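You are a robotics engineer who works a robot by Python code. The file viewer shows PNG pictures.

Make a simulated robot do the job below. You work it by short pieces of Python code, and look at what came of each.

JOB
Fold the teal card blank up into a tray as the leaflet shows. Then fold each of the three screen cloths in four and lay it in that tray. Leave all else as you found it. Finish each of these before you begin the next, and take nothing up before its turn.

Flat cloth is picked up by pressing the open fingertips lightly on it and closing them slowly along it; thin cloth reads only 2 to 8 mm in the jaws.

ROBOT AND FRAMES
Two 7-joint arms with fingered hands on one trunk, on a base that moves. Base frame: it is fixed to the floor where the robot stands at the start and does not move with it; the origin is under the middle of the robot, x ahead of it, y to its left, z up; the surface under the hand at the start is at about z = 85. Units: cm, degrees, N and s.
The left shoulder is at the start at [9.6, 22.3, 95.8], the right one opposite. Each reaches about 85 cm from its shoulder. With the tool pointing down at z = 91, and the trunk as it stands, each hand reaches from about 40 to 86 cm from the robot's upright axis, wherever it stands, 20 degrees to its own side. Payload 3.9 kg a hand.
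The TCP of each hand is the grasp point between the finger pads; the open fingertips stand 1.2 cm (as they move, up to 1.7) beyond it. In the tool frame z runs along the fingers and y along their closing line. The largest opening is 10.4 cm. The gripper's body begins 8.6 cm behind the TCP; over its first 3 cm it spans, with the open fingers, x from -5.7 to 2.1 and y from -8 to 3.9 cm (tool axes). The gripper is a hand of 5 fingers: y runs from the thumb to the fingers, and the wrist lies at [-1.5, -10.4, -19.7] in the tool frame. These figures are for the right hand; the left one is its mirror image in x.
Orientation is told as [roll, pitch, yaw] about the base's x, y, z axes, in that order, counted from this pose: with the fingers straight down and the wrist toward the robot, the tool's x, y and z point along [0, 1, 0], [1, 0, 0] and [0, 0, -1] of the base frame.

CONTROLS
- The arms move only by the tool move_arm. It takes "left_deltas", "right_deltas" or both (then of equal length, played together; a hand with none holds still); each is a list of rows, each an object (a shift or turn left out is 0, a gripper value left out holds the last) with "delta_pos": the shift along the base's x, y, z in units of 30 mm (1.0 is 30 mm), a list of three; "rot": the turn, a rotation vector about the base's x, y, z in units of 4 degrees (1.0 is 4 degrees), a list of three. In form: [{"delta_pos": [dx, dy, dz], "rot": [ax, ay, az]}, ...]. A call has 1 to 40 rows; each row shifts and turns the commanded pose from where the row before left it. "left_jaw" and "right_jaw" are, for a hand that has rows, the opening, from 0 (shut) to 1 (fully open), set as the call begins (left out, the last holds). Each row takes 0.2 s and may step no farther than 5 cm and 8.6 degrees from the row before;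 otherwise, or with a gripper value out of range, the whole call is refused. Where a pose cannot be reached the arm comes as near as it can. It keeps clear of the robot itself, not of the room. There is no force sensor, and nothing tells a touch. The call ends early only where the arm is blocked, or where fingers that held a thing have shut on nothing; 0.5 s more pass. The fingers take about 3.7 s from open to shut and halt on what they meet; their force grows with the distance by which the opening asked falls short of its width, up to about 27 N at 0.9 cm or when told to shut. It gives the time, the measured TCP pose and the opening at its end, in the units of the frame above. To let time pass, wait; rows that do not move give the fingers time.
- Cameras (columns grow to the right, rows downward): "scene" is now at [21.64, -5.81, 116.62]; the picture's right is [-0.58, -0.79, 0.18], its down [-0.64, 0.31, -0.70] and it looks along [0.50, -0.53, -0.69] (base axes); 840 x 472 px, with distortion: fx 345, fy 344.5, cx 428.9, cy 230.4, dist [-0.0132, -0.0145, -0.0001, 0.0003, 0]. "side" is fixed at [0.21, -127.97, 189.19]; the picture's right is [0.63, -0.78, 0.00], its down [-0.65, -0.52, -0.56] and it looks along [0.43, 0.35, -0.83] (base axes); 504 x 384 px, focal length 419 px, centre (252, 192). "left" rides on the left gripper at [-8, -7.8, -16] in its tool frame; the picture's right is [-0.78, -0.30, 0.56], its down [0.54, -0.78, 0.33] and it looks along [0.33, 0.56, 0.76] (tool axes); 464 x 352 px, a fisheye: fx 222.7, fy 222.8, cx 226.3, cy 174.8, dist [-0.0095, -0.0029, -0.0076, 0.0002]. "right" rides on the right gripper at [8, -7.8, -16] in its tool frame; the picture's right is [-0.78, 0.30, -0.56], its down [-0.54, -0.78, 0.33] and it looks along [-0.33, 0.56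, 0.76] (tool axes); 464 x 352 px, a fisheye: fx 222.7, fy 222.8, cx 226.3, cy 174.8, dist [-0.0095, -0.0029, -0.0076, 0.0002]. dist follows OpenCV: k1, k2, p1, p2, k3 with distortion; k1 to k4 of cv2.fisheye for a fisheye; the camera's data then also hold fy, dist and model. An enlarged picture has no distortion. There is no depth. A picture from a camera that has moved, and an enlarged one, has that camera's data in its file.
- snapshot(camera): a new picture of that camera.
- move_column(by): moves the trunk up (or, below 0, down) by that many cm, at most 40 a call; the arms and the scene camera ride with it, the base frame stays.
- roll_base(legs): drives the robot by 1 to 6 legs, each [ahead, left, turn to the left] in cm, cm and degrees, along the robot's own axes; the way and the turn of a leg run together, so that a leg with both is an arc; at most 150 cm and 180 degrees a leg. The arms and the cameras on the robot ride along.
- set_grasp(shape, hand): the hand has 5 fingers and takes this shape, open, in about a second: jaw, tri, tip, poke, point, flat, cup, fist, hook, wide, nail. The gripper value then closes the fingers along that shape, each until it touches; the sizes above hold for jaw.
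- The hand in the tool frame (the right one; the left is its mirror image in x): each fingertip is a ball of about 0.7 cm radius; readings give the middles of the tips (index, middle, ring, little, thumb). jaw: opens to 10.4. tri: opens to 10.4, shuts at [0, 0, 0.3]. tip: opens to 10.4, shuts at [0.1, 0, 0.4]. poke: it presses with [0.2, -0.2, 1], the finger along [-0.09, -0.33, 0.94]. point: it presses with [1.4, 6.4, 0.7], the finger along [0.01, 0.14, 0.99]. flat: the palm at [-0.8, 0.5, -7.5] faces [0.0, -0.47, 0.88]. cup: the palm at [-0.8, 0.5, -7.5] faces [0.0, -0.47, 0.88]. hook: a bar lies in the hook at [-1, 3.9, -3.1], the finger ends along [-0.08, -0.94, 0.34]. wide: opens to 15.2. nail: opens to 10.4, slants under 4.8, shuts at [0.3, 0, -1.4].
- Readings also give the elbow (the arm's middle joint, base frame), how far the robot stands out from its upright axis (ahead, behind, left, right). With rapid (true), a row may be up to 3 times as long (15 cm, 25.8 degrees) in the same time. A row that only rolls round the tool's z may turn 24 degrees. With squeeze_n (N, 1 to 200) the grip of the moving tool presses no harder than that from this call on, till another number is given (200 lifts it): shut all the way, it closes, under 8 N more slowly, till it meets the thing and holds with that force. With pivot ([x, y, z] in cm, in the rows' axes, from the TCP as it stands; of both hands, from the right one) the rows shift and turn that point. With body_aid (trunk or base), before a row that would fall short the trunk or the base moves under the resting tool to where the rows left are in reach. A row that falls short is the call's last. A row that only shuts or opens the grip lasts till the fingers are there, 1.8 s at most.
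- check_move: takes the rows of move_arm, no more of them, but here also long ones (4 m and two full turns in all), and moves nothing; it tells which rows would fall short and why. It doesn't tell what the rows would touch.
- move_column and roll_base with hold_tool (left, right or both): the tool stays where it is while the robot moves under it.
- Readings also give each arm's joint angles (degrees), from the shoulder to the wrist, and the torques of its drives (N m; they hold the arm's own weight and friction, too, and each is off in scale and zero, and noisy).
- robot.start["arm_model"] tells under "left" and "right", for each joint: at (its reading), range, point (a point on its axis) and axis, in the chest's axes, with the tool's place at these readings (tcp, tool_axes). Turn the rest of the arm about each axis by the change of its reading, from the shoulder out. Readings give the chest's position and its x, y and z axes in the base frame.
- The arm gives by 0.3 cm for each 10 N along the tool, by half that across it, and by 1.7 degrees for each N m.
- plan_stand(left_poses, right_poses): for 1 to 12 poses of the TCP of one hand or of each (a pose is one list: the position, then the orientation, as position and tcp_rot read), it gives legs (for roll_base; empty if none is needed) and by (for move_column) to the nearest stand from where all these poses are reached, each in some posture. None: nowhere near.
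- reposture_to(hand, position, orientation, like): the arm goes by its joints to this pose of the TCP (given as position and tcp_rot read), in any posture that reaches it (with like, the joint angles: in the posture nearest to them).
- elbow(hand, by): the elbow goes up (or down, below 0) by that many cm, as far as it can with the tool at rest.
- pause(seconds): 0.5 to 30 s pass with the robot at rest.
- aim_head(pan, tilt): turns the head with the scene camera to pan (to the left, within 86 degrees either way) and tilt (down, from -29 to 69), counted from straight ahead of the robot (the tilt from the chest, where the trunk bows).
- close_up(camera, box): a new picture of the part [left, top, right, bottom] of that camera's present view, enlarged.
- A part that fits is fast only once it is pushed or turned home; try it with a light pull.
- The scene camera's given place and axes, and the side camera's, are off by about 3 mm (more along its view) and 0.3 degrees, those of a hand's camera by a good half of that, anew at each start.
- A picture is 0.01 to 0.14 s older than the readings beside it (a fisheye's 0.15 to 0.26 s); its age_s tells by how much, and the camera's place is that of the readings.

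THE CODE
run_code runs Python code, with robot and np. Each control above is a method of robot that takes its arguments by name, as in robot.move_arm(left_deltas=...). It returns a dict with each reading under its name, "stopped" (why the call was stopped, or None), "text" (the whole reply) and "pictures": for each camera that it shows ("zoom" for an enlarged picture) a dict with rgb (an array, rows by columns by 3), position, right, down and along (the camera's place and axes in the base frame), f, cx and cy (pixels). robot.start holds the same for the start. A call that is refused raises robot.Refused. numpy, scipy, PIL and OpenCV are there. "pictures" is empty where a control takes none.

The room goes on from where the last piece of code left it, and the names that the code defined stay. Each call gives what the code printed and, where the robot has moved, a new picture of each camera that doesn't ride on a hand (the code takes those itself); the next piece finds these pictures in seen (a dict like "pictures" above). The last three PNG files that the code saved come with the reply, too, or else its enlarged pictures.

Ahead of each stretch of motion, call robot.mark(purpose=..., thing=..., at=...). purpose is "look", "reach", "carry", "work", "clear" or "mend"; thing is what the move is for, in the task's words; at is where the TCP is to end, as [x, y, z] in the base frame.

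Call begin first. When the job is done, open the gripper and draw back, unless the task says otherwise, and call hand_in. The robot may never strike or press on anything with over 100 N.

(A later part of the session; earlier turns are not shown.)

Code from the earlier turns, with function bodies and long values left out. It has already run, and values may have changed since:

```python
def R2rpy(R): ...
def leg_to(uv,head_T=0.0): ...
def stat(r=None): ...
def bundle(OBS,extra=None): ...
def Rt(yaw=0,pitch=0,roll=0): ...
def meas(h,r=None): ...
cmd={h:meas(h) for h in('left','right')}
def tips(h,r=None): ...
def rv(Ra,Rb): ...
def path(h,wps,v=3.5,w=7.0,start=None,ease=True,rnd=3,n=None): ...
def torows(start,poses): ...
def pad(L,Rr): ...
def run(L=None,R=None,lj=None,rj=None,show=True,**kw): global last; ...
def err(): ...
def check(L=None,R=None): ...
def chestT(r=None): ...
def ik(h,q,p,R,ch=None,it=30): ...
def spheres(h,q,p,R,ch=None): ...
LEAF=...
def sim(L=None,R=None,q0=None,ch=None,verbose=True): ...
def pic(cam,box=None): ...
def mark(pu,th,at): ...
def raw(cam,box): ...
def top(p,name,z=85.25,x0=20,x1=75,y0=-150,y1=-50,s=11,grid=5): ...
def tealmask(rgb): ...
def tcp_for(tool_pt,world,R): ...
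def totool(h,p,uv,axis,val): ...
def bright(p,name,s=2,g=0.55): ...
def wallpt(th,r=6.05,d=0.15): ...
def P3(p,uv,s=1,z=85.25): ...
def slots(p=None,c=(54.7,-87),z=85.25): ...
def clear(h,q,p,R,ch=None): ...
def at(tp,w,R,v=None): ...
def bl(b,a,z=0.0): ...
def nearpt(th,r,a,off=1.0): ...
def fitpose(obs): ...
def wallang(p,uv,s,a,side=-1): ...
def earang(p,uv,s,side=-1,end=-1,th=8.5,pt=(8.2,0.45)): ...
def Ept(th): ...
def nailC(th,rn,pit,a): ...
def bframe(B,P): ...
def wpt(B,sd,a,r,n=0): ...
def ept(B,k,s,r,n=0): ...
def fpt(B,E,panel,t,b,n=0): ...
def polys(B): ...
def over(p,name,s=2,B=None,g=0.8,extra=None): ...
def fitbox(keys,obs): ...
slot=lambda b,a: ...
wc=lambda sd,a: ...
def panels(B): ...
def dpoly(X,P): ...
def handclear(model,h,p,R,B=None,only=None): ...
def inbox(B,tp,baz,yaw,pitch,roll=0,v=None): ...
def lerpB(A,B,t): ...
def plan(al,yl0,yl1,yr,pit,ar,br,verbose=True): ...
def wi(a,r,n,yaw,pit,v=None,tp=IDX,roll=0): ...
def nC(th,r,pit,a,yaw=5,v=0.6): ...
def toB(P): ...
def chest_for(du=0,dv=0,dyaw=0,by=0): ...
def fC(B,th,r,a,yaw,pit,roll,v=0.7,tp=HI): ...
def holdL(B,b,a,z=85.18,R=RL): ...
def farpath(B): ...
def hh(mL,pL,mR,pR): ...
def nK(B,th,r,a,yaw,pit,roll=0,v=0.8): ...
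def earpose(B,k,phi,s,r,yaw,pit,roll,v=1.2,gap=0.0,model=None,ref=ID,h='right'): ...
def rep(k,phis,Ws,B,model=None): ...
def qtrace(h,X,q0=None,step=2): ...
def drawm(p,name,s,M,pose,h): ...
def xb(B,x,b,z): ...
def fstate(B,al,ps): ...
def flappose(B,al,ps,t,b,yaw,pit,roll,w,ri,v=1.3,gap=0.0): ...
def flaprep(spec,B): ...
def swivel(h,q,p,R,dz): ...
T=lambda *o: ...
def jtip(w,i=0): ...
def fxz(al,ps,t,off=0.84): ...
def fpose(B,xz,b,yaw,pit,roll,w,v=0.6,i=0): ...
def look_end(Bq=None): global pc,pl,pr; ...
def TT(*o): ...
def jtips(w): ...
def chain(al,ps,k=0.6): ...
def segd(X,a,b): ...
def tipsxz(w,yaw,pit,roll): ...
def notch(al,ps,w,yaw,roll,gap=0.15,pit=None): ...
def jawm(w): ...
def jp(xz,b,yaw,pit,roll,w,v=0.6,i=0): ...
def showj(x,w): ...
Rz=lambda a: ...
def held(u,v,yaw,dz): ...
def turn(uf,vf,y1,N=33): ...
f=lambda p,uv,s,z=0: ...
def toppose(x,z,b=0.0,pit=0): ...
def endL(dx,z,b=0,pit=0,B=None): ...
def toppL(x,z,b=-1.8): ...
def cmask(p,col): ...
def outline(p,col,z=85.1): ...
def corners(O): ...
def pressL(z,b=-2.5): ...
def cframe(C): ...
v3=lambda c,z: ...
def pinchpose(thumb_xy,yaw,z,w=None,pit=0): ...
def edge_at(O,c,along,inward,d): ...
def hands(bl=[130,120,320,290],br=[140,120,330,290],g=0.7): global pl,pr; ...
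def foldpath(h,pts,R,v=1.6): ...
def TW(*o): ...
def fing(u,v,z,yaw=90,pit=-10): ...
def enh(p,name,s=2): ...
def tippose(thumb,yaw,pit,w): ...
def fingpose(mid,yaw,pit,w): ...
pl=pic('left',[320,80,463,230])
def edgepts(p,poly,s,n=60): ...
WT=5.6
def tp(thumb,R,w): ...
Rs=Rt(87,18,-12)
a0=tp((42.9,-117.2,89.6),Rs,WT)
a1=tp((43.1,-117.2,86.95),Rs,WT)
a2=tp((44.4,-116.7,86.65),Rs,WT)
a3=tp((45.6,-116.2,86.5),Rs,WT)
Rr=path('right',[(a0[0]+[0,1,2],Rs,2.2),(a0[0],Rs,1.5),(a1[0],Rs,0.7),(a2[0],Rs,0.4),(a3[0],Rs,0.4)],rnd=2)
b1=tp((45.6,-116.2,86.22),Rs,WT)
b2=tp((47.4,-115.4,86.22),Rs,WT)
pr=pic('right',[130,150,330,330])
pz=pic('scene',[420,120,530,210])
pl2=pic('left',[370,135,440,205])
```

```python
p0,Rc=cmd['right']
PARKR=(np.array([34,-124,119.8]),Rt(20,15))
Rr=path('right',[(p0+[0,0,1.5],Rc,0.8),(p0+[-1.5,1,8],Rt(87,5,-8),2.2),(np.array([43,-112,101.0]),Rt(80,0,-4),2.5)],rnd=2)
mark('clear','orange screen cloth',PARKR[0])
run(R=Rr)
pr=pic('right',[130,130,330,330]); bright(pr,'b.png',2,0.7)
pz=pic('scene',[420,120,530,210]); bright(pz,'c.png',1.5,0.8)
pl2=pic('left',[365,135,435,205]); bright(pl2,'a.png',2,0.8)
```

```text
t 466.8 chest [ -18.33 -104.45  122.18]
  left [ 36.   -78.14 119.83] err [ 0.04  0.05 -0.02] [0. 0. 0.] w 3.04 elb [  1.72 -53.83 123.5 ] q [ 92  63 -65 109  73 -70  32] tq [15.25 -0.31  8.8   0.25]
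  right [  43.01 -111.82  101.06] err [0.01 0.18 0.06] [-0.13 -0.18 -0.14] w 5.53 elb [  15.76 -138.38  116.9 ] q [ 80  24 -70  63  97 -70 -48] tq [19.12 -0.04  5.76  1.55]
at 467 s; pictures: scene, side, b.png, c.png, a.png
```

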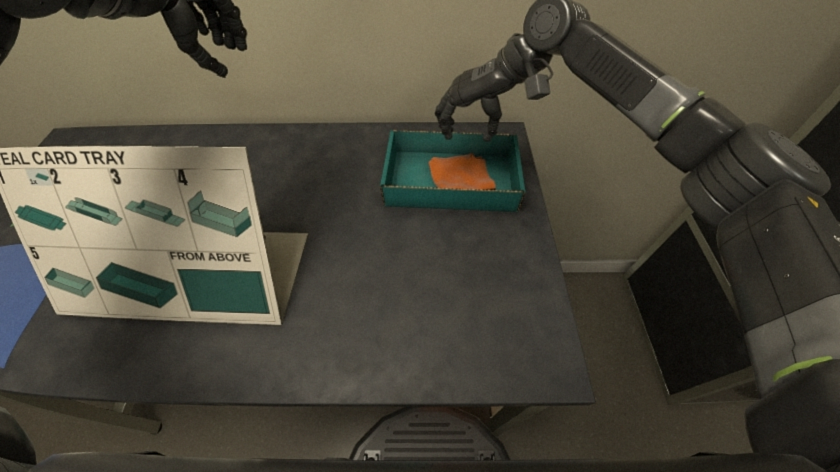

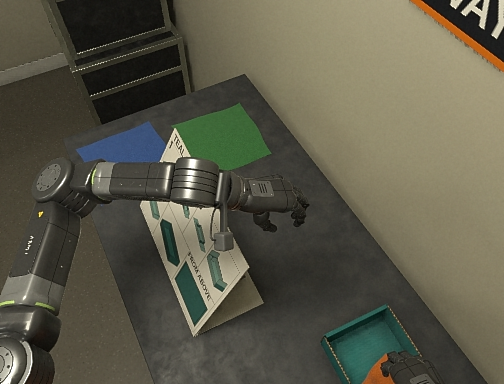

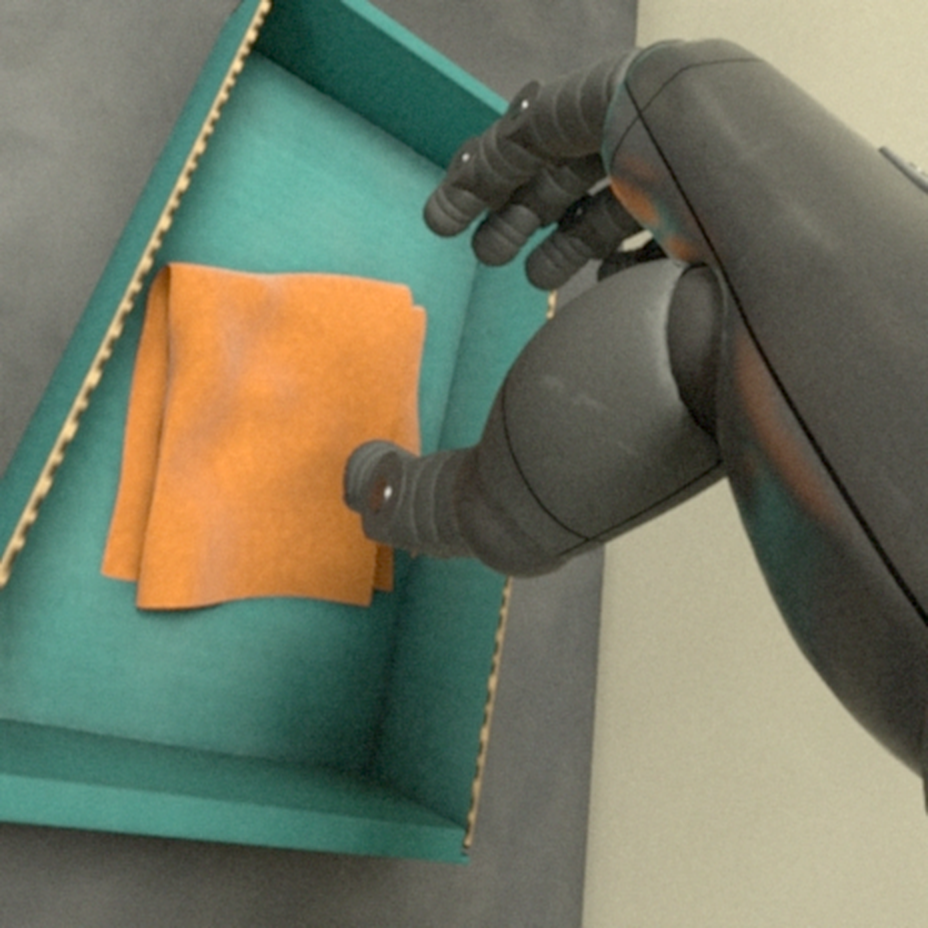

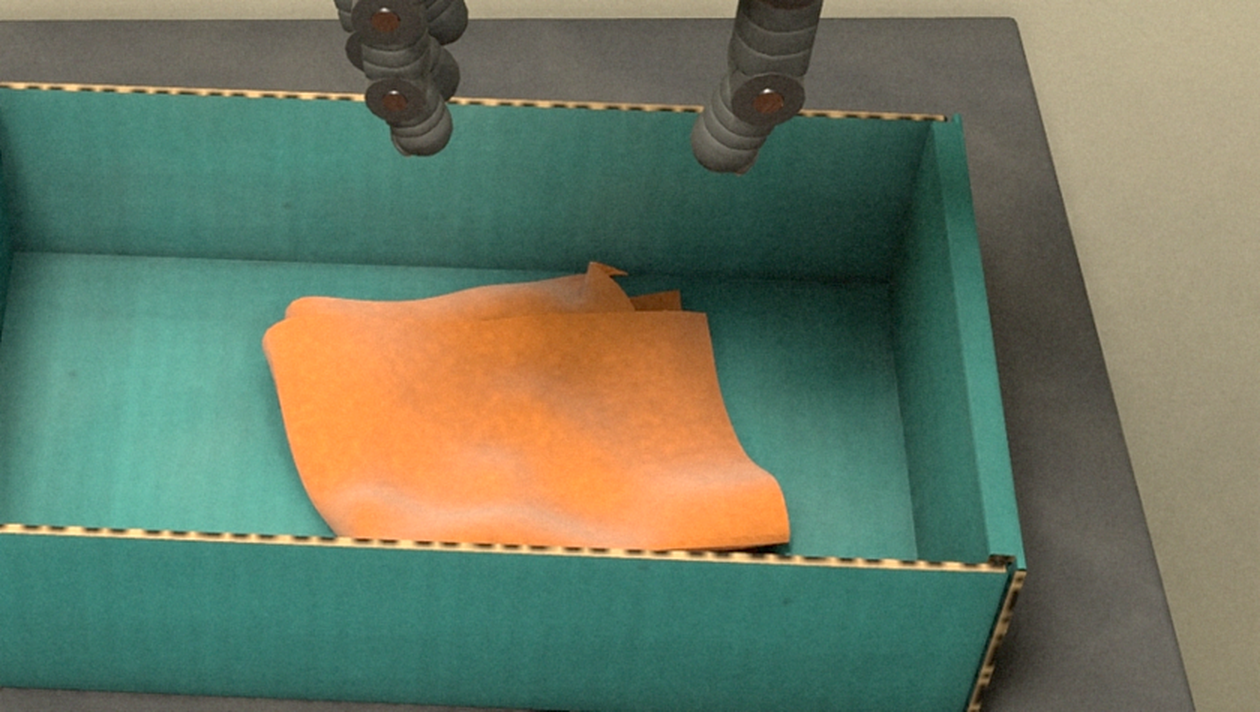

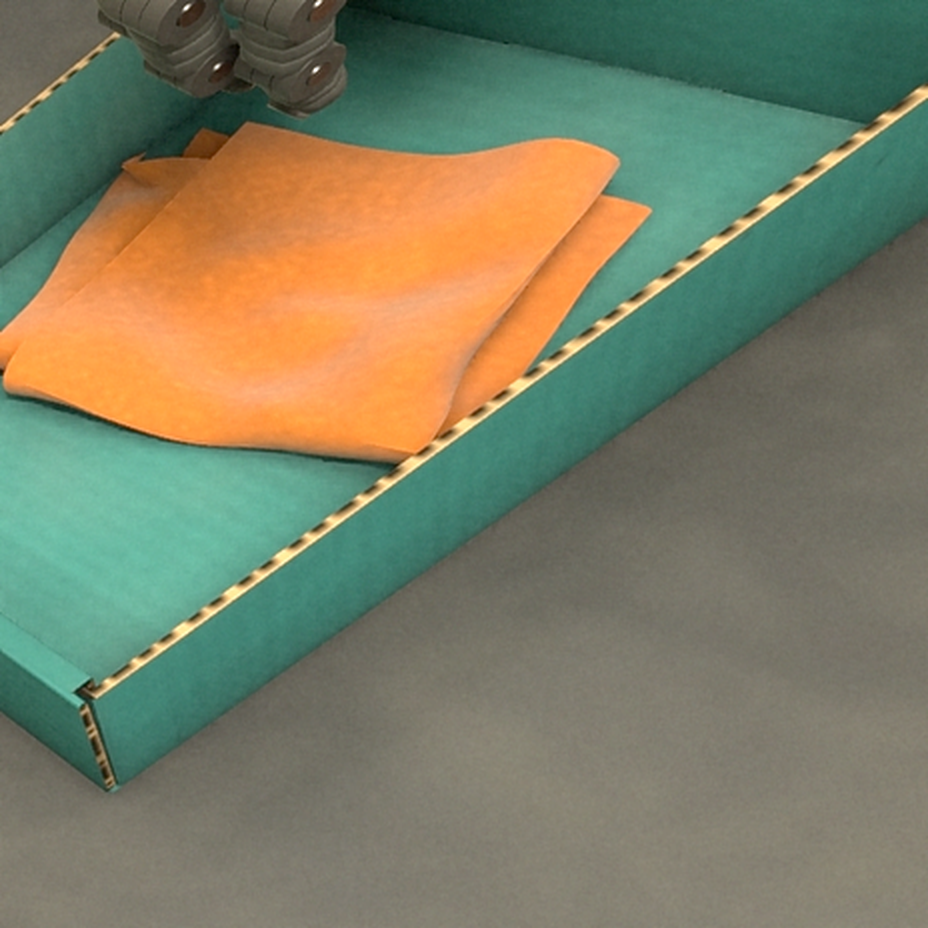

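```python
print(LEAF.min(0),LEAF.max(0))
ur,vr=-15.87,-104.75
HL=(np.array([ur+35,vr+12,96.0]),Rt(-16,0.7)); HR=(np.array([ur+35,vr-12,96.0]),Rt(16,0.7))
Lr=path('left',[(np.array([31,-92,118.0]),Rt(-16,10)),(np.array([21,-93.5,103.0]),Rt(-16,3)),HL],v=3.2)
Rr=path('right',[(np.array([33,-118,100.0]),Rt(50,0)),HR],v=3.0,n=len(Lr))
q=sim(L=Lr,R=Rr); check(L=Lr,R=Rr)
# clearance to the leaflet while driving
for du,dv in ((0,0),(-5,2),(-11,5),(-11.5,20),(-12,40),(-12.5,60),(-13,88)):
    o=[]
    for h,P in (('left',HL),('right',HR)):
        Sp=spheres(h,q[h],P[0],P[1],None); d=[(np.linalg.norm(LEAF-(c+[du,dv,0]),axis=1).min()-r,nm) for c,r,nm in Sp]; o.append((round(min(d)[0],1),min(d)[1]))
    print(du,dv,o)
```

```text
[ 13.3 -79.8  85. ] [ 32.  -36.5 111.3]
15 rows {'left -ikerr': (-0.0, 14, ''), 'left elbowbend': (110.3, 0, ''), 'left limit': (3.8, 12, 4), 'left leaflet': (8.2, 14, 'palm'), 'left wall': (32.0, 0, 'palm'), 'left table': (17.8, 14, 'palm'), 'right -ikerr': (-0.0, 14, ''), 'right elbowbend': (65.6, 0, ''), 'right limit': (3.6, 14, 4), 'right leaflet': (32.4, 0, 'palm'), 'right wall': (21.4, 0, 'palm'), 'right table': (17.8, 14, 'palm'), 'arms': (6.9, 14, ('cam', 'cam'))}
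   left end q [ 72  50 -87 140  38 -82  76] elbow [  7.09 -58.14 115.04]
   right end q [ 65  52 -79 140  37 -83  71] elbow [   5.31 -151.08  113.1 ]
every row is in reach
left fingertips at the last pose, as now bent (base frame): [[15.0, -117.1, 95.6], [16.1, -115.7, 95.6], [17.2, -114.4, 96.0], [18.2, -113.4, 97.2], [11.9, -113.7, 95.7]]
right fingertips at the last pose, as now bent (base frame): [[7.7, -136.8, 95.7], [7.6, -138.5, 95.7], [7.4, -140.1, 96.1], [7.5, -141.6, 97.3], [0.7, -136.6, 95.7]]
0 0 [(np.float64(8.2), 'palm'), (np.float64(33.2), 'cam')]
-5 2 [(np.float64(9.0), 'palm'), (np.float64(33.7), 'palm')]
-11 5 [(np.float64(11.9), 'palm'), (np.float64(32.6), 'palm')]
-11.5 20 [(np.float64(11.6), 'palm'), (np.float64(20.0), 'palm')]
-12 40 [(np.float64(12.0), 'palm'), (np.float64(12.0), 'palm')]
-12.5 60 [(np.float64(13.7), 'palm'), (np.float64(12.4), 'palm')]
-13 88 [(np.float64(33.1), 'palm'), (np.float64(13.5), 'palm')]
at 467 s; pictures: scene, side
```

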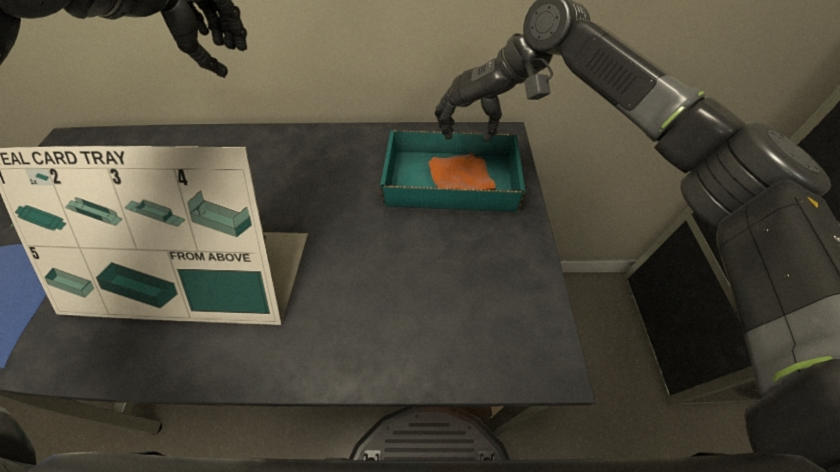

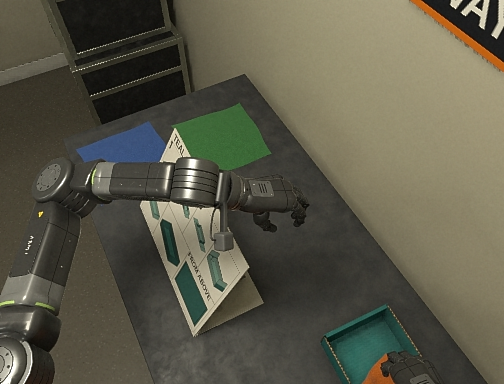

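```python
HL=(np.array([ur+38,vr+12,94.0]),Rt(-16,0.7)); HR=(np.array([ur+38,vr-12,94.0]),Rt(16,0.7))
Lr=path('left',[(np.array([32,-93,118.0]),Rt(-16,10)),(np.array([23.5,-94.5,103.0]),Rt(-16,3)),HL],v=3.2)
Rr=path('right',[(np.array([33,-118,100.0]),Rt(50,0)),HR],v=3.0,n=len(Lr))
q=sim(L=Lr,R=Rr)
for du,dv in ((0,0),(-6,1.5),(-13,3),(-13.5,15),(-14,25),(-14.5,40),(-15.5,60),(-16.6,88)):
    o=[]
    for h,P in (('left',HL),('right',HR)):
        Sp=spheres(h,q[h],P[0],P[1],None)+[(P[1]@(c*np.array([1 if h=='right' else -1,1,1]))+P[0],r,nm) for c,r,nm in jawm(4)]
        d=[(np.linalg.norm(LEAF-(c+[du,dv,0]),axis=1).min()-r,nm) for c,r,nm in Sp]; o.append((float(round(min(d)[0],1)),min(d)[1]))
    print(du,dv,o)
mark('reach','blue screen cloth',[5.5,-28,86.1])
run(L=Lr,R=Rr,lj=4.2/10.4,rj=4.2/10.4,squeeze_n=12)
```

```text
16 rows {'left -ikerr': (-0.0, 15, ''), 'left elbowbend': (110.1, 0, ''), 'left limit': (9.7, 12, 4), 'left leaflet': (7.4, 15, 'palm'), 'left wall': (31.9, 0, 'palm'), 'left table': (15.8, 15, 'palm'), 'right -ikerr': (-0.0, 15, ''), 'right elbowbend': (65.4, 0, ''), 'right limit': (10.4, 15, 4), 'right leaflet': (31.6, 15, 'cam'), 'right wall': (21.3, 0, 'palm'), 'right table': (15.8, 15, 'palm'), 'arms': (6.9, 15, ('cam', 'cam'))}
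   left end q [ 71  49 -88 133  36 -77  72] elbow [  7.22 -58.49 114.33]
   right end q [ 63  51 -79 134  36 -78  67] elbow [   5.42 -150.64  112.22]
0 0 [(7.4, 'palm'), (31.6, 'cam')]
-6 1.5 [(7.3, 'litP'), (32.8, 'cam')]
-13 3 [(8.0, 'litD'), (32.0, 'idxP')]
-13.5 15 [(4.7, 'ringD'), (20.4, 'idxD')]
-14 25 [(5.0, 'ringD'), (11.4, 'idxD')]
-14.5 40 [(5.5, 'ringD'), (5.5, 'ringD')]
-15.5 60 [(7.4, 'idxD'), (6.3, 'ringD')]
-16.6 88 [(30.6, 'idxD'), (8.9, 'litD')]
t 471.2 chest [ -18.47 -104.57  122.16]
  left [ 22.18 -92.71  94.03] err [0.05 0.04 0.03] [ 0.14 -0.25 -0.04] w 3.94 elb [  6.67 -58.57 114.3 ] q [ 70  50 -87 133  36 -76  72] tq [15.38  1.69  8.08  3.43]
  right [  22.16 -116.54   94.02] err [0.03 0.21 0.02] [ 0.   -0.    0.26] w 4.2 elb [   5.61 -150.53  111.6 ] q [ 62  49 -78 133  36 -79  66] tq [10.94  2.3   5.25  2.23]
at 471 s; pictures: scene, side
```

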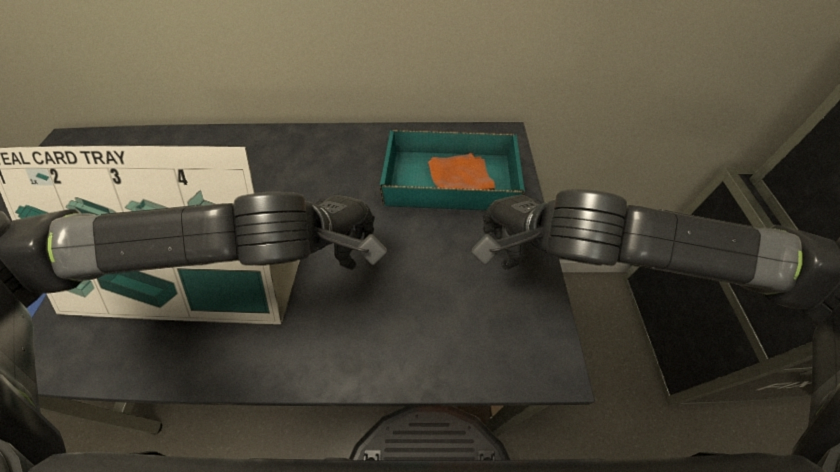

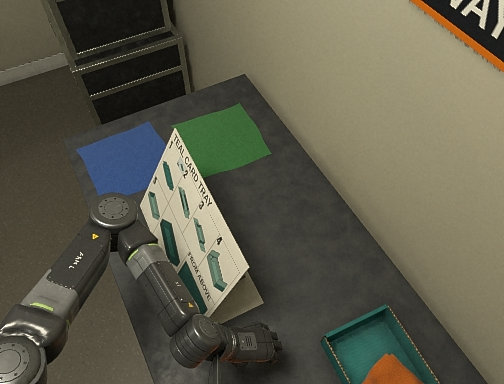

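```python
pd=pic('side',[55,70,285,220]); bright(pd,'a.png',2,0.9)
Ob=outline(pd,'b',85.05); Og=outline(pd,'g',85.05)
print(corners(Ob)); print(corners(Og))
```

```text
{'NL': array([ 2.7, -6.5]), 'NR': array([  3.9, -27.4]), 'FL': array([27.7, -6. ]), 'FR': array([ 17.8, -31.7])}
{'NL': array([ 33.9, -11.7]), 'NR': array([ 34.1, -36.1]), 'FL': array([ 59. , -12.9]), 'FR': array([ 57.4, -37.9])}
at 471 s; pictures: a.png
```

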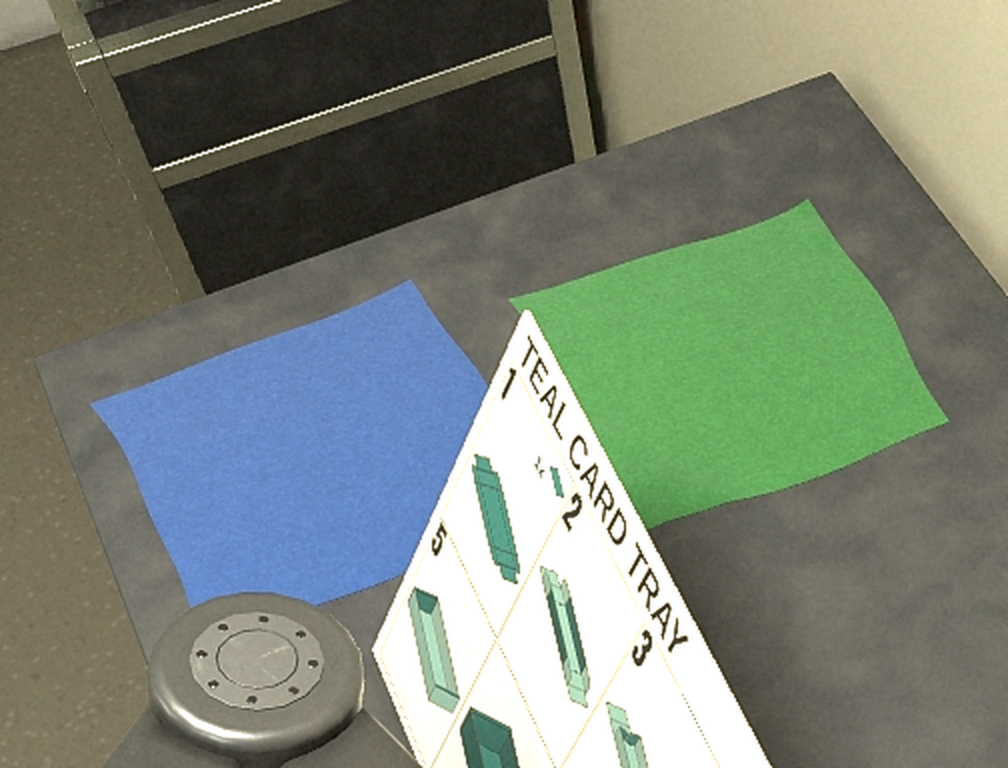

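```python
l=leg_to([-31.5,-17.5],0.0); print(l)
legs=[[-14.5,2.0,0],[l[0]+14.5,l[1]-2.0,l[2]]]
last=robot.roll_base(legs=legs)
for h in cmd: cmd[h]=meas(h)
stat()
```

```text
[-15.740825558302793, 87.2358231132765, 0.14000000000000057]
t 477.1 stopped None base [-32.55 -17.46] 0.1 chest [-34.86 -17.72 122.16]
  left [ 5.77 -5.82 94.07] [  0.1   -0.6  -16.04] w 3.94 jaw elbow [ -9.69  28.37 114.3 ] q [ 70.1  49.7 -86.6 133.3  36.5 -76.4  71.4]
  right [  5.78 -29.63  94.01] [ 0.   -0.8  16.26] w 4.2 jaw elbow [-10.7  -63.46 111.6 ] q [ 62.   49.4 -77.6 133.4  35.5 -79.2  66.5]
at 477 s; pictures: scene, side
```

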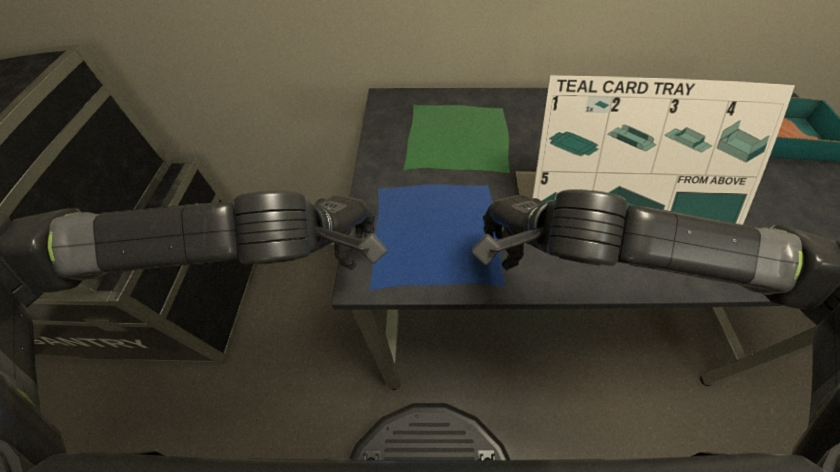

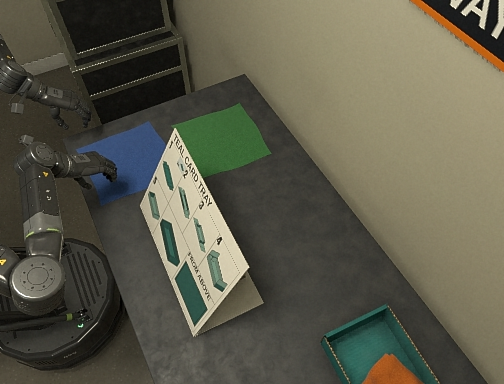

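```python
pz=pic('scene',[330,160,570,320]); bright(pz,'a.png',1.5,0.8)
Ob=outline(pz,'b',85.05); C=corners(Ob); print(C, cframe(C)[0])
hands([60,60,400,330],[60,60,400,330],0.8)
print(corners(outline(pl,'b',85.05)),corners(outline(pr,'b',85.05)))
ps=pic('scene'); pd=pic('side')
print('leaflet top left',TW((ps,(550,76),1),(pd,(174.5,128),1)))
print('table FL corner',P3(ps,(333,305),1,84.95))
```

```text
{'NL': array([ 2.4, -6.8]), 'NR': array([  3.4, -31.5]), 'FL': array([27.7, -6.1]), 'FR': array([ 28.5, -31. ])} 1.7211488884824417
{'NL': array([ 2.8, -6.9]), 'NR': array([  3.7, -31.8]), 'FL': array([27.8, -6.7]), 'FR': array([ 28.5, -30.9])} {'NL': array([ 2.6, -6.9]), 'NR': array([  3.5, -31.7]), 'FL': array([27.7, -6.4]), 'FR': array([ 28.3, -30.5])}
leaflet top left (array([ 28.55, -37.63, 111.46]), array([0.09, 0.09]))
table FL corner [-0.3  -0.44 84.95]
at 477 s; pictures: a.png, b.png
```

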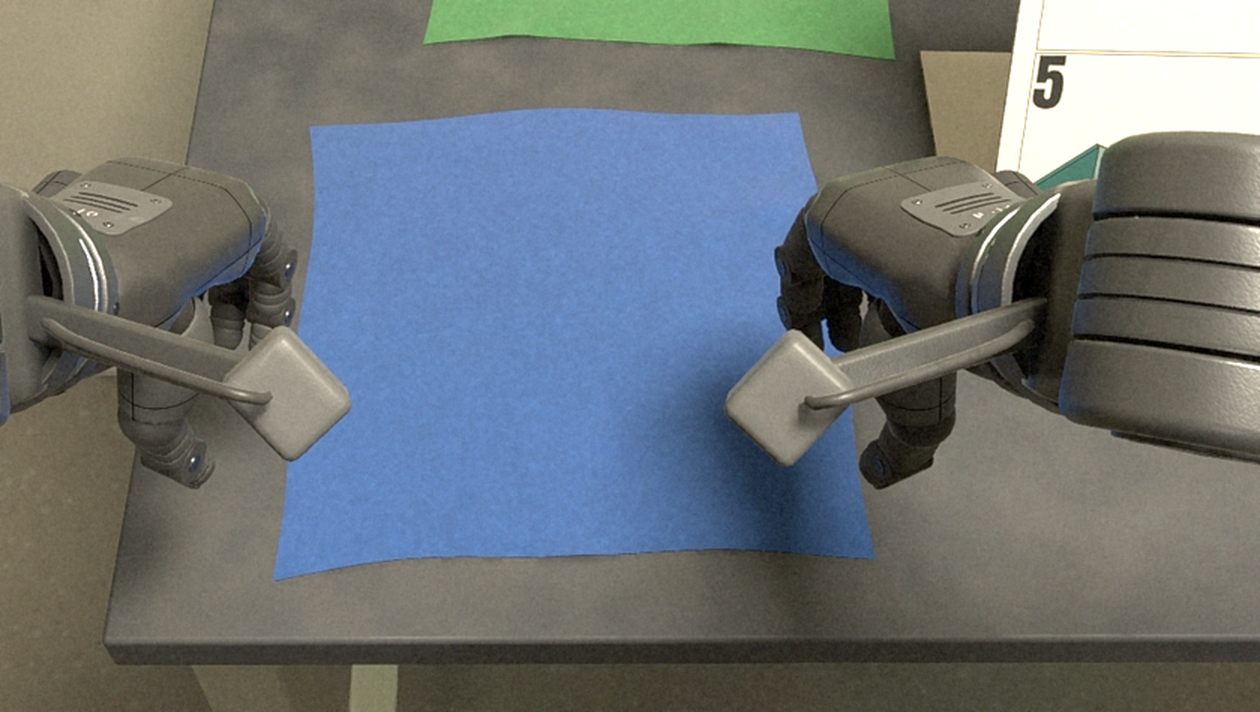

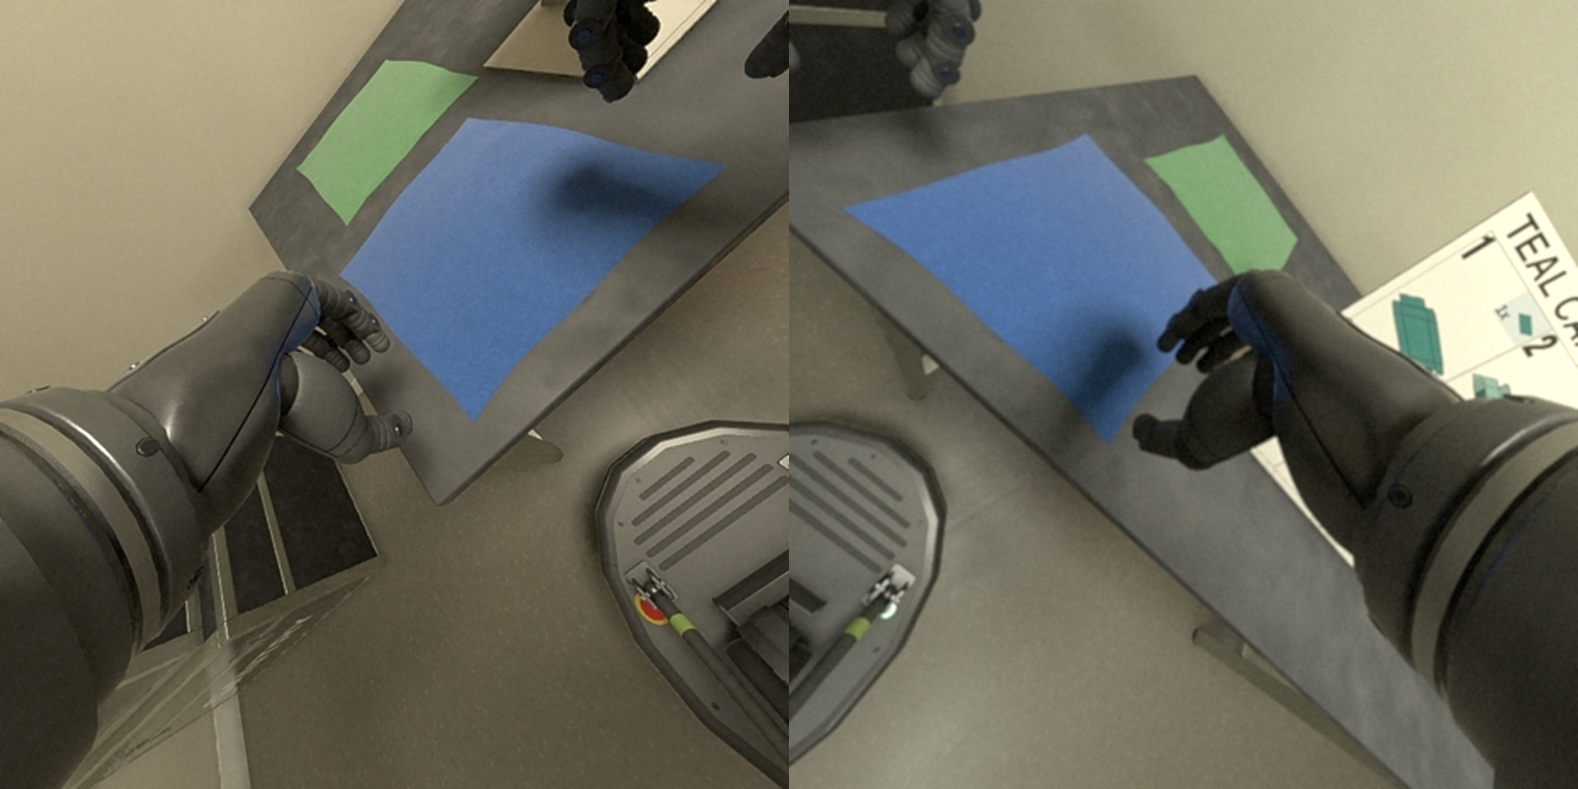

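```python
C={'NL':np.array([2.55,-6.85]),'NR':np.array([3.5,-31.6]),'FL':np.array([27.7,-6.3]),'FR':np.array([28.5,-31.0])}
yw,eu,ev=cframe(C); print(yw)
tl=edge_at(Ob,C['NL'],-ev,eu,1.7); tr=edge_at(Ob,C['NR'],ev,eu,1.7); print(tl,tr)
WOP=4.2
PL=pinchpose(tl+eu[:2]*0.25,yw-16,86.1,w=4.0,pit=0.7); PR=pinchpose(tr+eu[:2]*0.25,yw+16,86.0,w=4.2,pit=0.7); print(PL[0],PR[0])
def leafclear(h,poses,w=0.5):
    m=np.array([1 if h=='right' else -1,1,1]); best=(99,)
    for i,(p,R) in enumerate(poses):
        for c,r,nm in jawm(w):
            d=np.linalg.norm(LEAF-(R@(c*m)+p),axis=1).min()-r
            if d<best[0]: best=(round(float(d),1),i,nm)
    return best
def foldpath(h,P,end,n=22):
    p0=P[0]; mid=(p0+end)/2
    return path(h,[(v3((p0+(end-p0)*0.08)[:2],88.0),P[1]),(v3(mid[:2],94.3),P[1]),(v3((p0+(end-p0)*0.85)[:2],90.0),P[1]),(end,P[1])],start=P,n=n,v=1.6)
eL=v3((PL[0]+eu*(25-2.9-3.2-2))[:2],87.4); eR=v3((PR[0]+eu*(25-2.9-3.2-2))[:2],87.4)
La=path('left',[(PL[0]+[0,0,1.2],PL[1],1.8),(PL[0],PL[1],0.5)],rnd=2); Ra=path('right',[(PR[0]+[0,0,1.2],PR[1],1.8),(PR[0],PR[1],0.5)],rnd=2,n=len(La))
Lf=foldpath('left',PL,eL+eu*2); Rf=foldpath('right',PR,eR+eu*2)
sim(L=La+Lf,R=Ra+Rf); print(leafclear('right',Rf)); check(L=La+Lf,R=Ra+Rf)
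```

```text
1.6702208919142165
[ 2.84 -8.54] [  3.5 -29.9]
[ 5.78 -9.22 86.1 ] [  6.49 -29.02  86.  ]
30 rows {'left -ikerr': (-0.0, 29, ''), 'left elbowbend': (85.5, 29, ''), 'left limit': (11.6, 0, 4), 'left leaflet': (20.7, 29, 'cam'), 'left wall': (40.8, 29, 'palm'), 'left table': (7.9, 7, 'palm'), 'right -ikerr': (-0.0, 29, ''), 'right elbowbend': (84.2, 29, ''), 'right limit': (11.5, 0, 4), 'right leaflet': (1.8, 29, 'flange'), 'right wall': (39.9, 29, 'palm'), 'right table': (7.8, 7, 'palm'), 'arms': (2.7, 29, ('cam', 'cam'))}
   left end q [ 70  30 -87  86  43 -56  53] elbow [ -3.34  19.28 111.89]
   right end q [ 65  32 -79  84  45 -55  42] elbow [ -4.67 -55.4  110.23]
(1.4, 21, 'palm')
every row is in reach
left fingertips at the last pose, as now bent (base frame): [[53.5, -42.0, 87.0], [54.5, -40.7, 87.0], [55.6, -39.4, 87.3], [56.7, -38.3, 88.6], [49.3, -38.1, 87.0]]
right fingertips at the last pose, as now bent (base frame): [[47.4, -58.0, 87.1], [47.2, -59.7, 87.1], [47.2, -61.3, 87.5], [47.1, -62.8, 88.7], [41.6, -58.1, 87.1]]
at 477 s; pictures: scene, side
```

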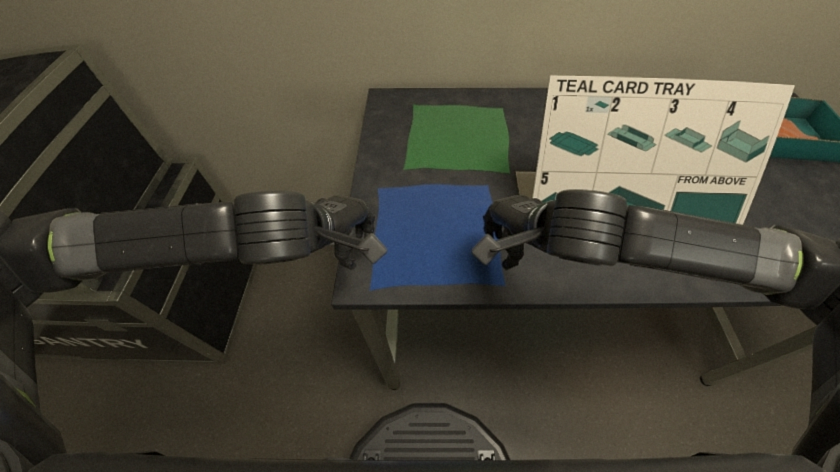

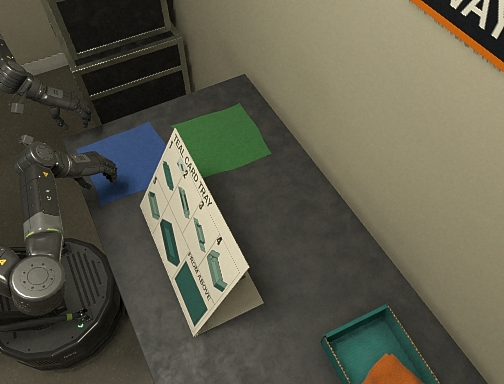

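```python
mark('reach','blue screen cloth',PR[0])
run(L=La,R=Ra,lj=4.0/10.4,rj=4.2/10.4)
print(tips('left')[[0,1,4]],tips('right')[[0,1,4]])
hands()
```

```text
t 479.1 chest [-34.94 -17.62 122.15]
  left [ 5.73 -9.17 86.29] err [-0.05  0.05  0.19] [ 0.14 -0.24 -0.11] w 3.94 elb [ -8.38  24.8  109.4 ] q [ 61  41 -92 125  22 -75  78] tq [13.48  2.12  6.35  3.38]
  right [  6.45 -28.9   86.18] err [-0.04  0.11  0.18] [-0.13  0.07 -0.11] w 4.22 elb [-11.85 -62.54 107.9 ] q [ 53  47 -82 125  24 -70  66] tq [10.32  2.14  4.42  2.6 ]
[[  8.23 -10.42  85.88]
 [  8.54  -8.79  85.88]
 [  3.13  -8.48  85.94]] [[  8.99 -27.46  85.8 ]
 [  9.32 -29.19  85.83]
 [  3.67 -29.74  85.87]]
at 479 s; pictures: scene, side, b.png
```

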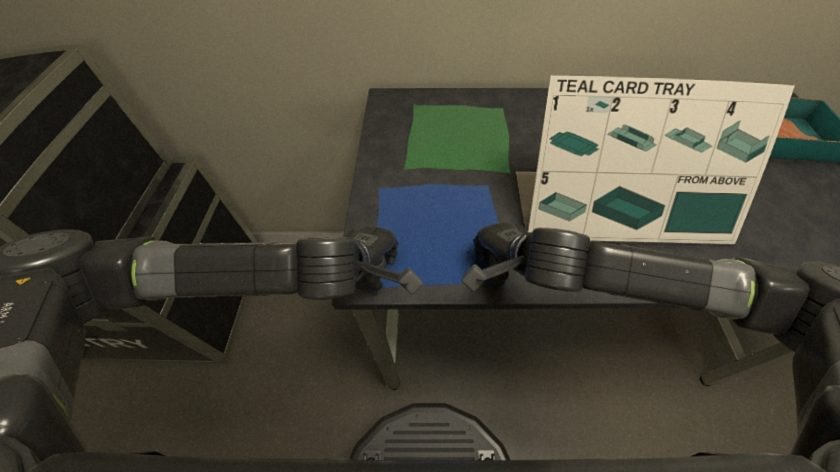

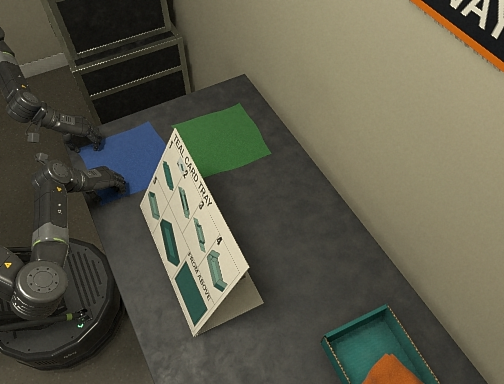

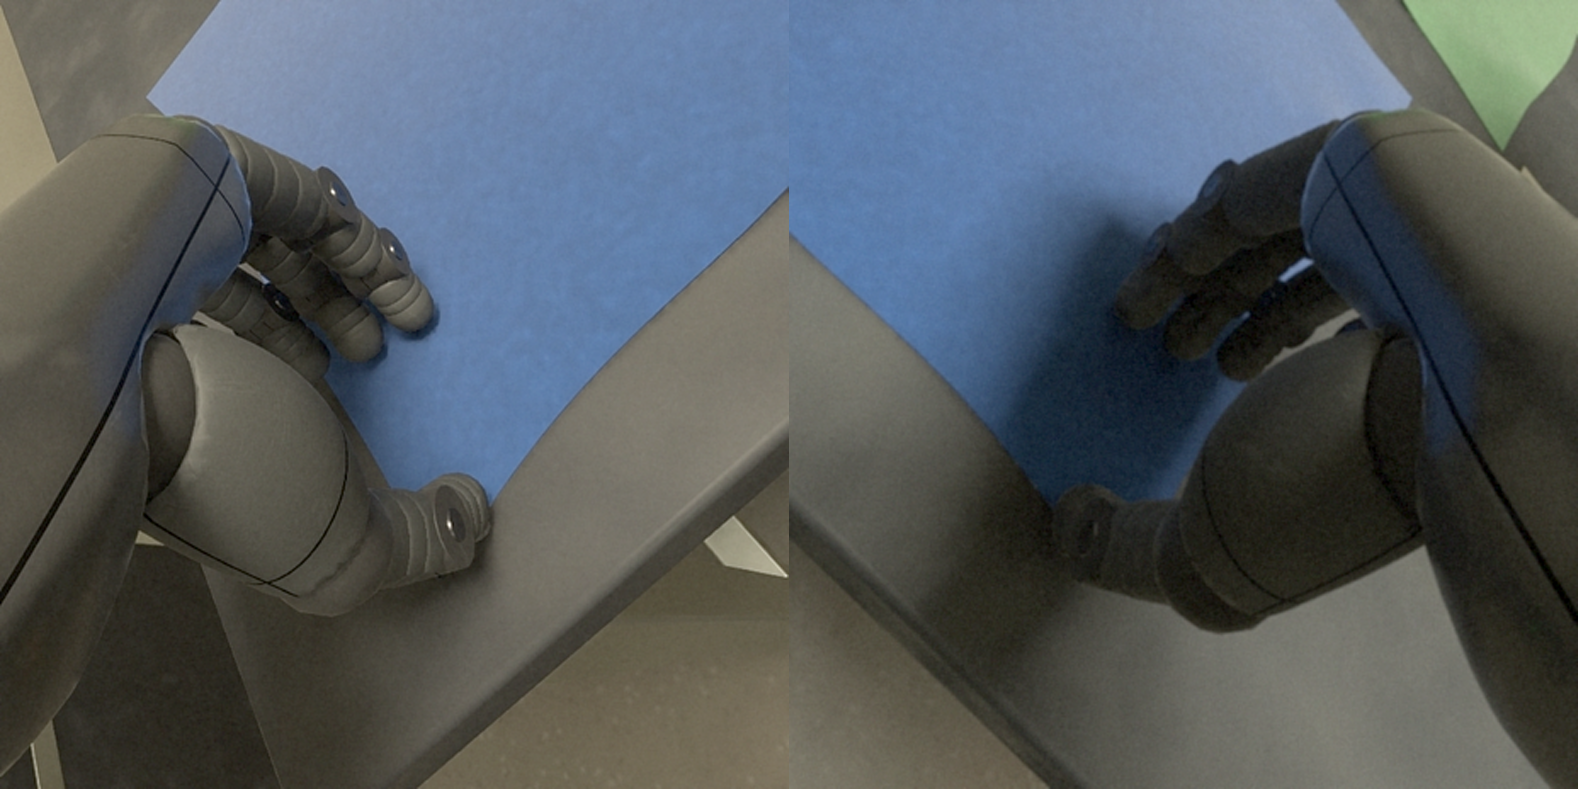

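```python
run(L=[cmd['left']]*11,R=[cmd['right']]*11,lj=0,rj=0,squeeze_n=7)
print(tips('left')[[0,1,4]],tips('right')[[0,1,4]])
hands()
pz=pic('scene',[330,160,570,320]); bright(pz,'a.png',1.5,0.8)
Ob=outline(pz,'b',85.05); print(corners(Ob))
```

```text
t 483.6 chest [-34.95 -17.61 122.14]
  left [ 5.72 -9.14 86.31] err [-0.06  0.08  0.21] [ 0.12 -0.34 -0.11] w 0.0 elb [ -8.38  24.8  109.4 ] q [ 61  41 -92 125  22 -75  78] tq [13.61  2.26  6.2   3.82]
  right [  6.44 -28.9   86.23] err [-0.04  0.12  0.23] [-0.   -0.   -0.11] w 0.0 elb [-11.85 -62.54 107.9 ] q [ 53  47 -82 125  24 -70  66] tq [9.8  3.22 4.08 2.32]
[[  5.85 -10.01  85.9 ]
 [  5.95  -8.05  85.93]
 [  5.44  -8.93  85.92]] [[  6.45 -28.3   85.9 ]
 [  6.8  -29.92  85.88]
 [  5.98 -29.08  85.83]]
{'NL': array([  6.6, -10.4]), 'NR': array([ 10.7, -30.7]), 'FL': array([28.5, -7.2]), 'FR': array([ 28.7, -32. ])}
at 484 s; pictures: scene, side, b.png, a.png
```

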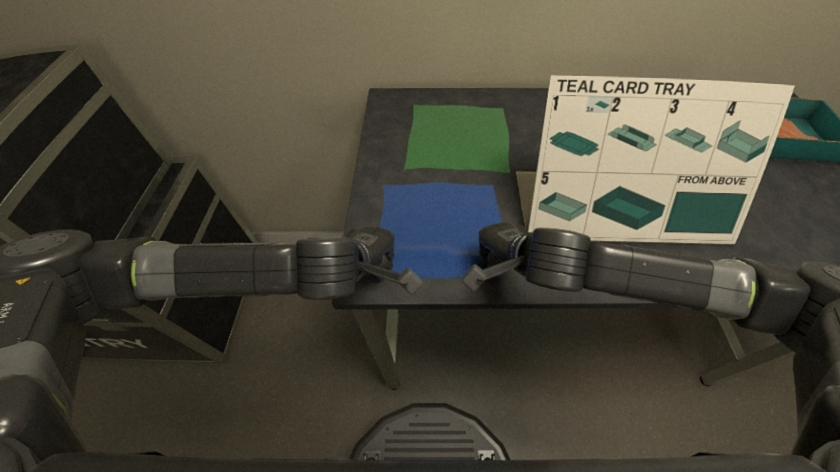

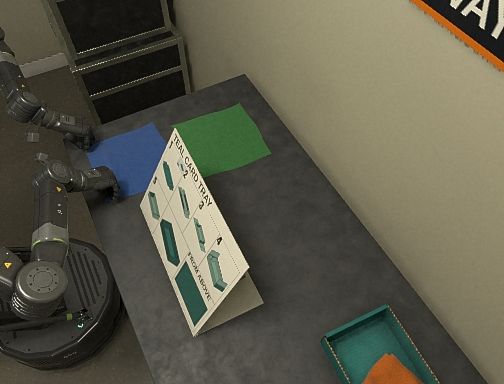

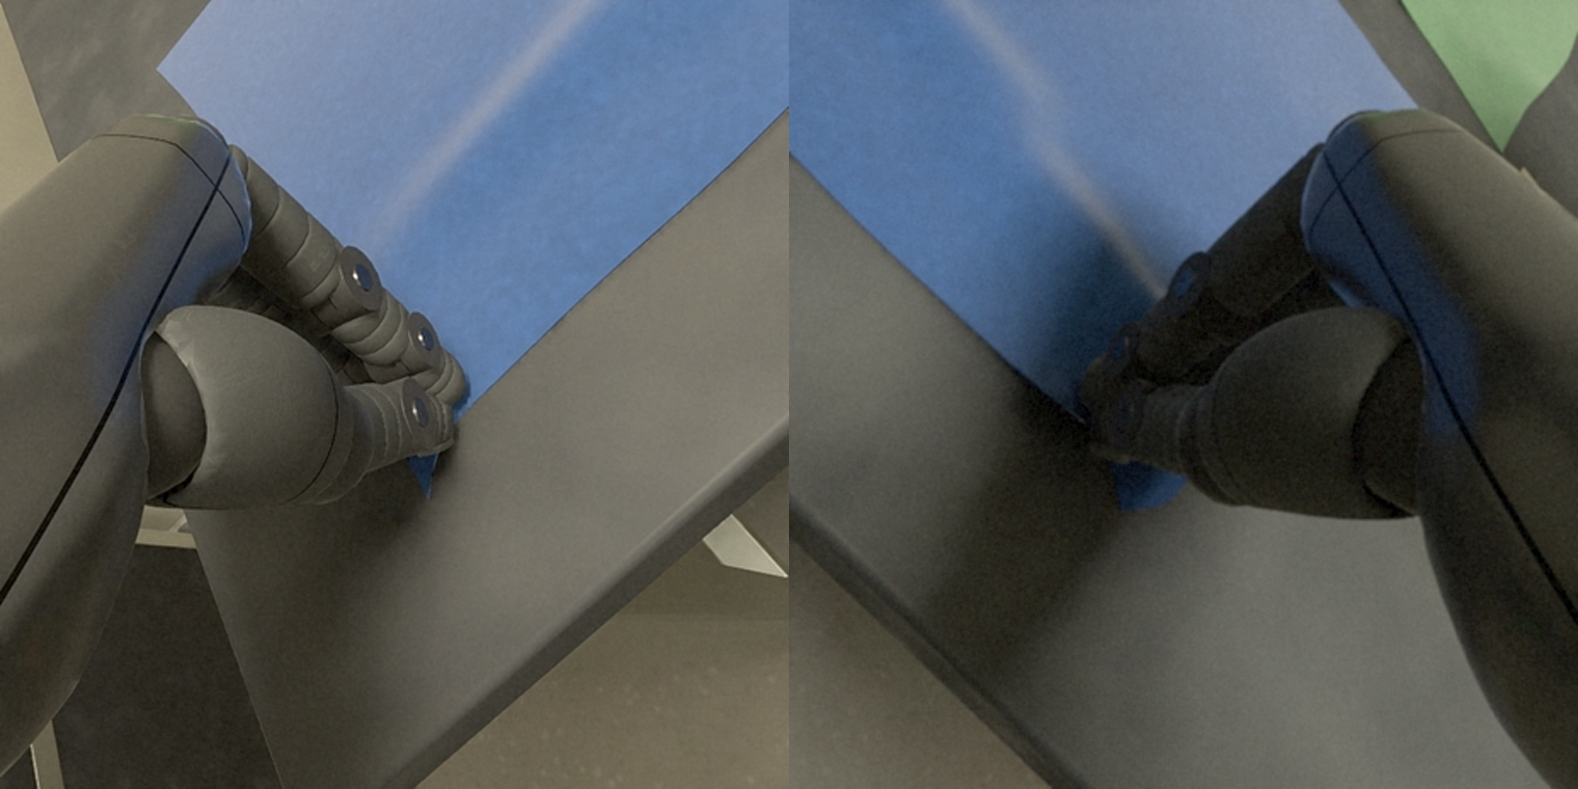

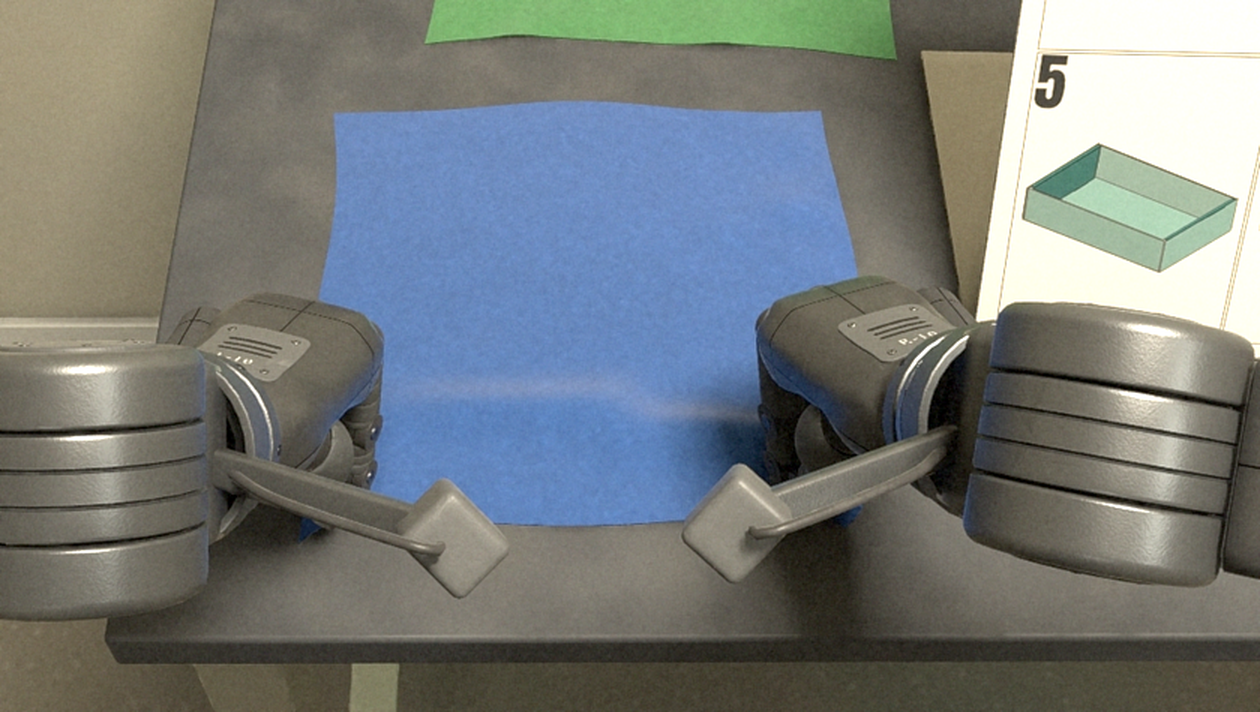

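```python
mark('mend','blue screen cloth',PR[0])
run(L=[cmd['left']]*8,R=[cmd['right']]*8,lj=4.3/10.4,rj=4.3/10.4,squeeze_n=12)
print(tips('left')[[0,1,4]],tips('right')[[0,1,4]])
hands()
pz=pic('scene',[330,160,570,320]); bright(pz,'a.png',1.5,0.8)
Ob=outline(pz,'b',85.05); print(corners(Ob))
```

```text
t 486.7 chest [-34.9  -17.64 122.14]
  left [ 5.8  -9.15 86.28] err [0.02 0.07 0.18] [ 0.14 -0.24 -0.11] w 4.32 elb [ -8.38  24.8  109.4 ] q [ 61  41 -92 125  22 -75  78] tq [13.65  1.44  5.46  4.24]
  right [  6.43 -28.98  86.16] err [-0.05  0.04  0.16] [-0.06  0.19 -0.11] w 4.23 elb [-11.85 -62.54 107.9 ] q [ 53  47 -82 125  24 -70  66] tq [10.43  2.84  4.38  2.59]
[[  8.41 -10.47  85.92]
 [  8.88  -8.81  85.99]
 [  2.87  -8.42  85.98]] [[  9.08 -27.47  85.8 ]
 [  9.53 -29.26  85.75]
 [  3.71 -29.83  85.82]]
{'NL': array([ 7.1, -9.4]), 'NR': array([  6.9, -25.3]), 'FL': array([29.8, -7.6]), 'FR': array([ 29. , -32.5])}
at 487 s; pictures: scene, side, b.png, a.png
```

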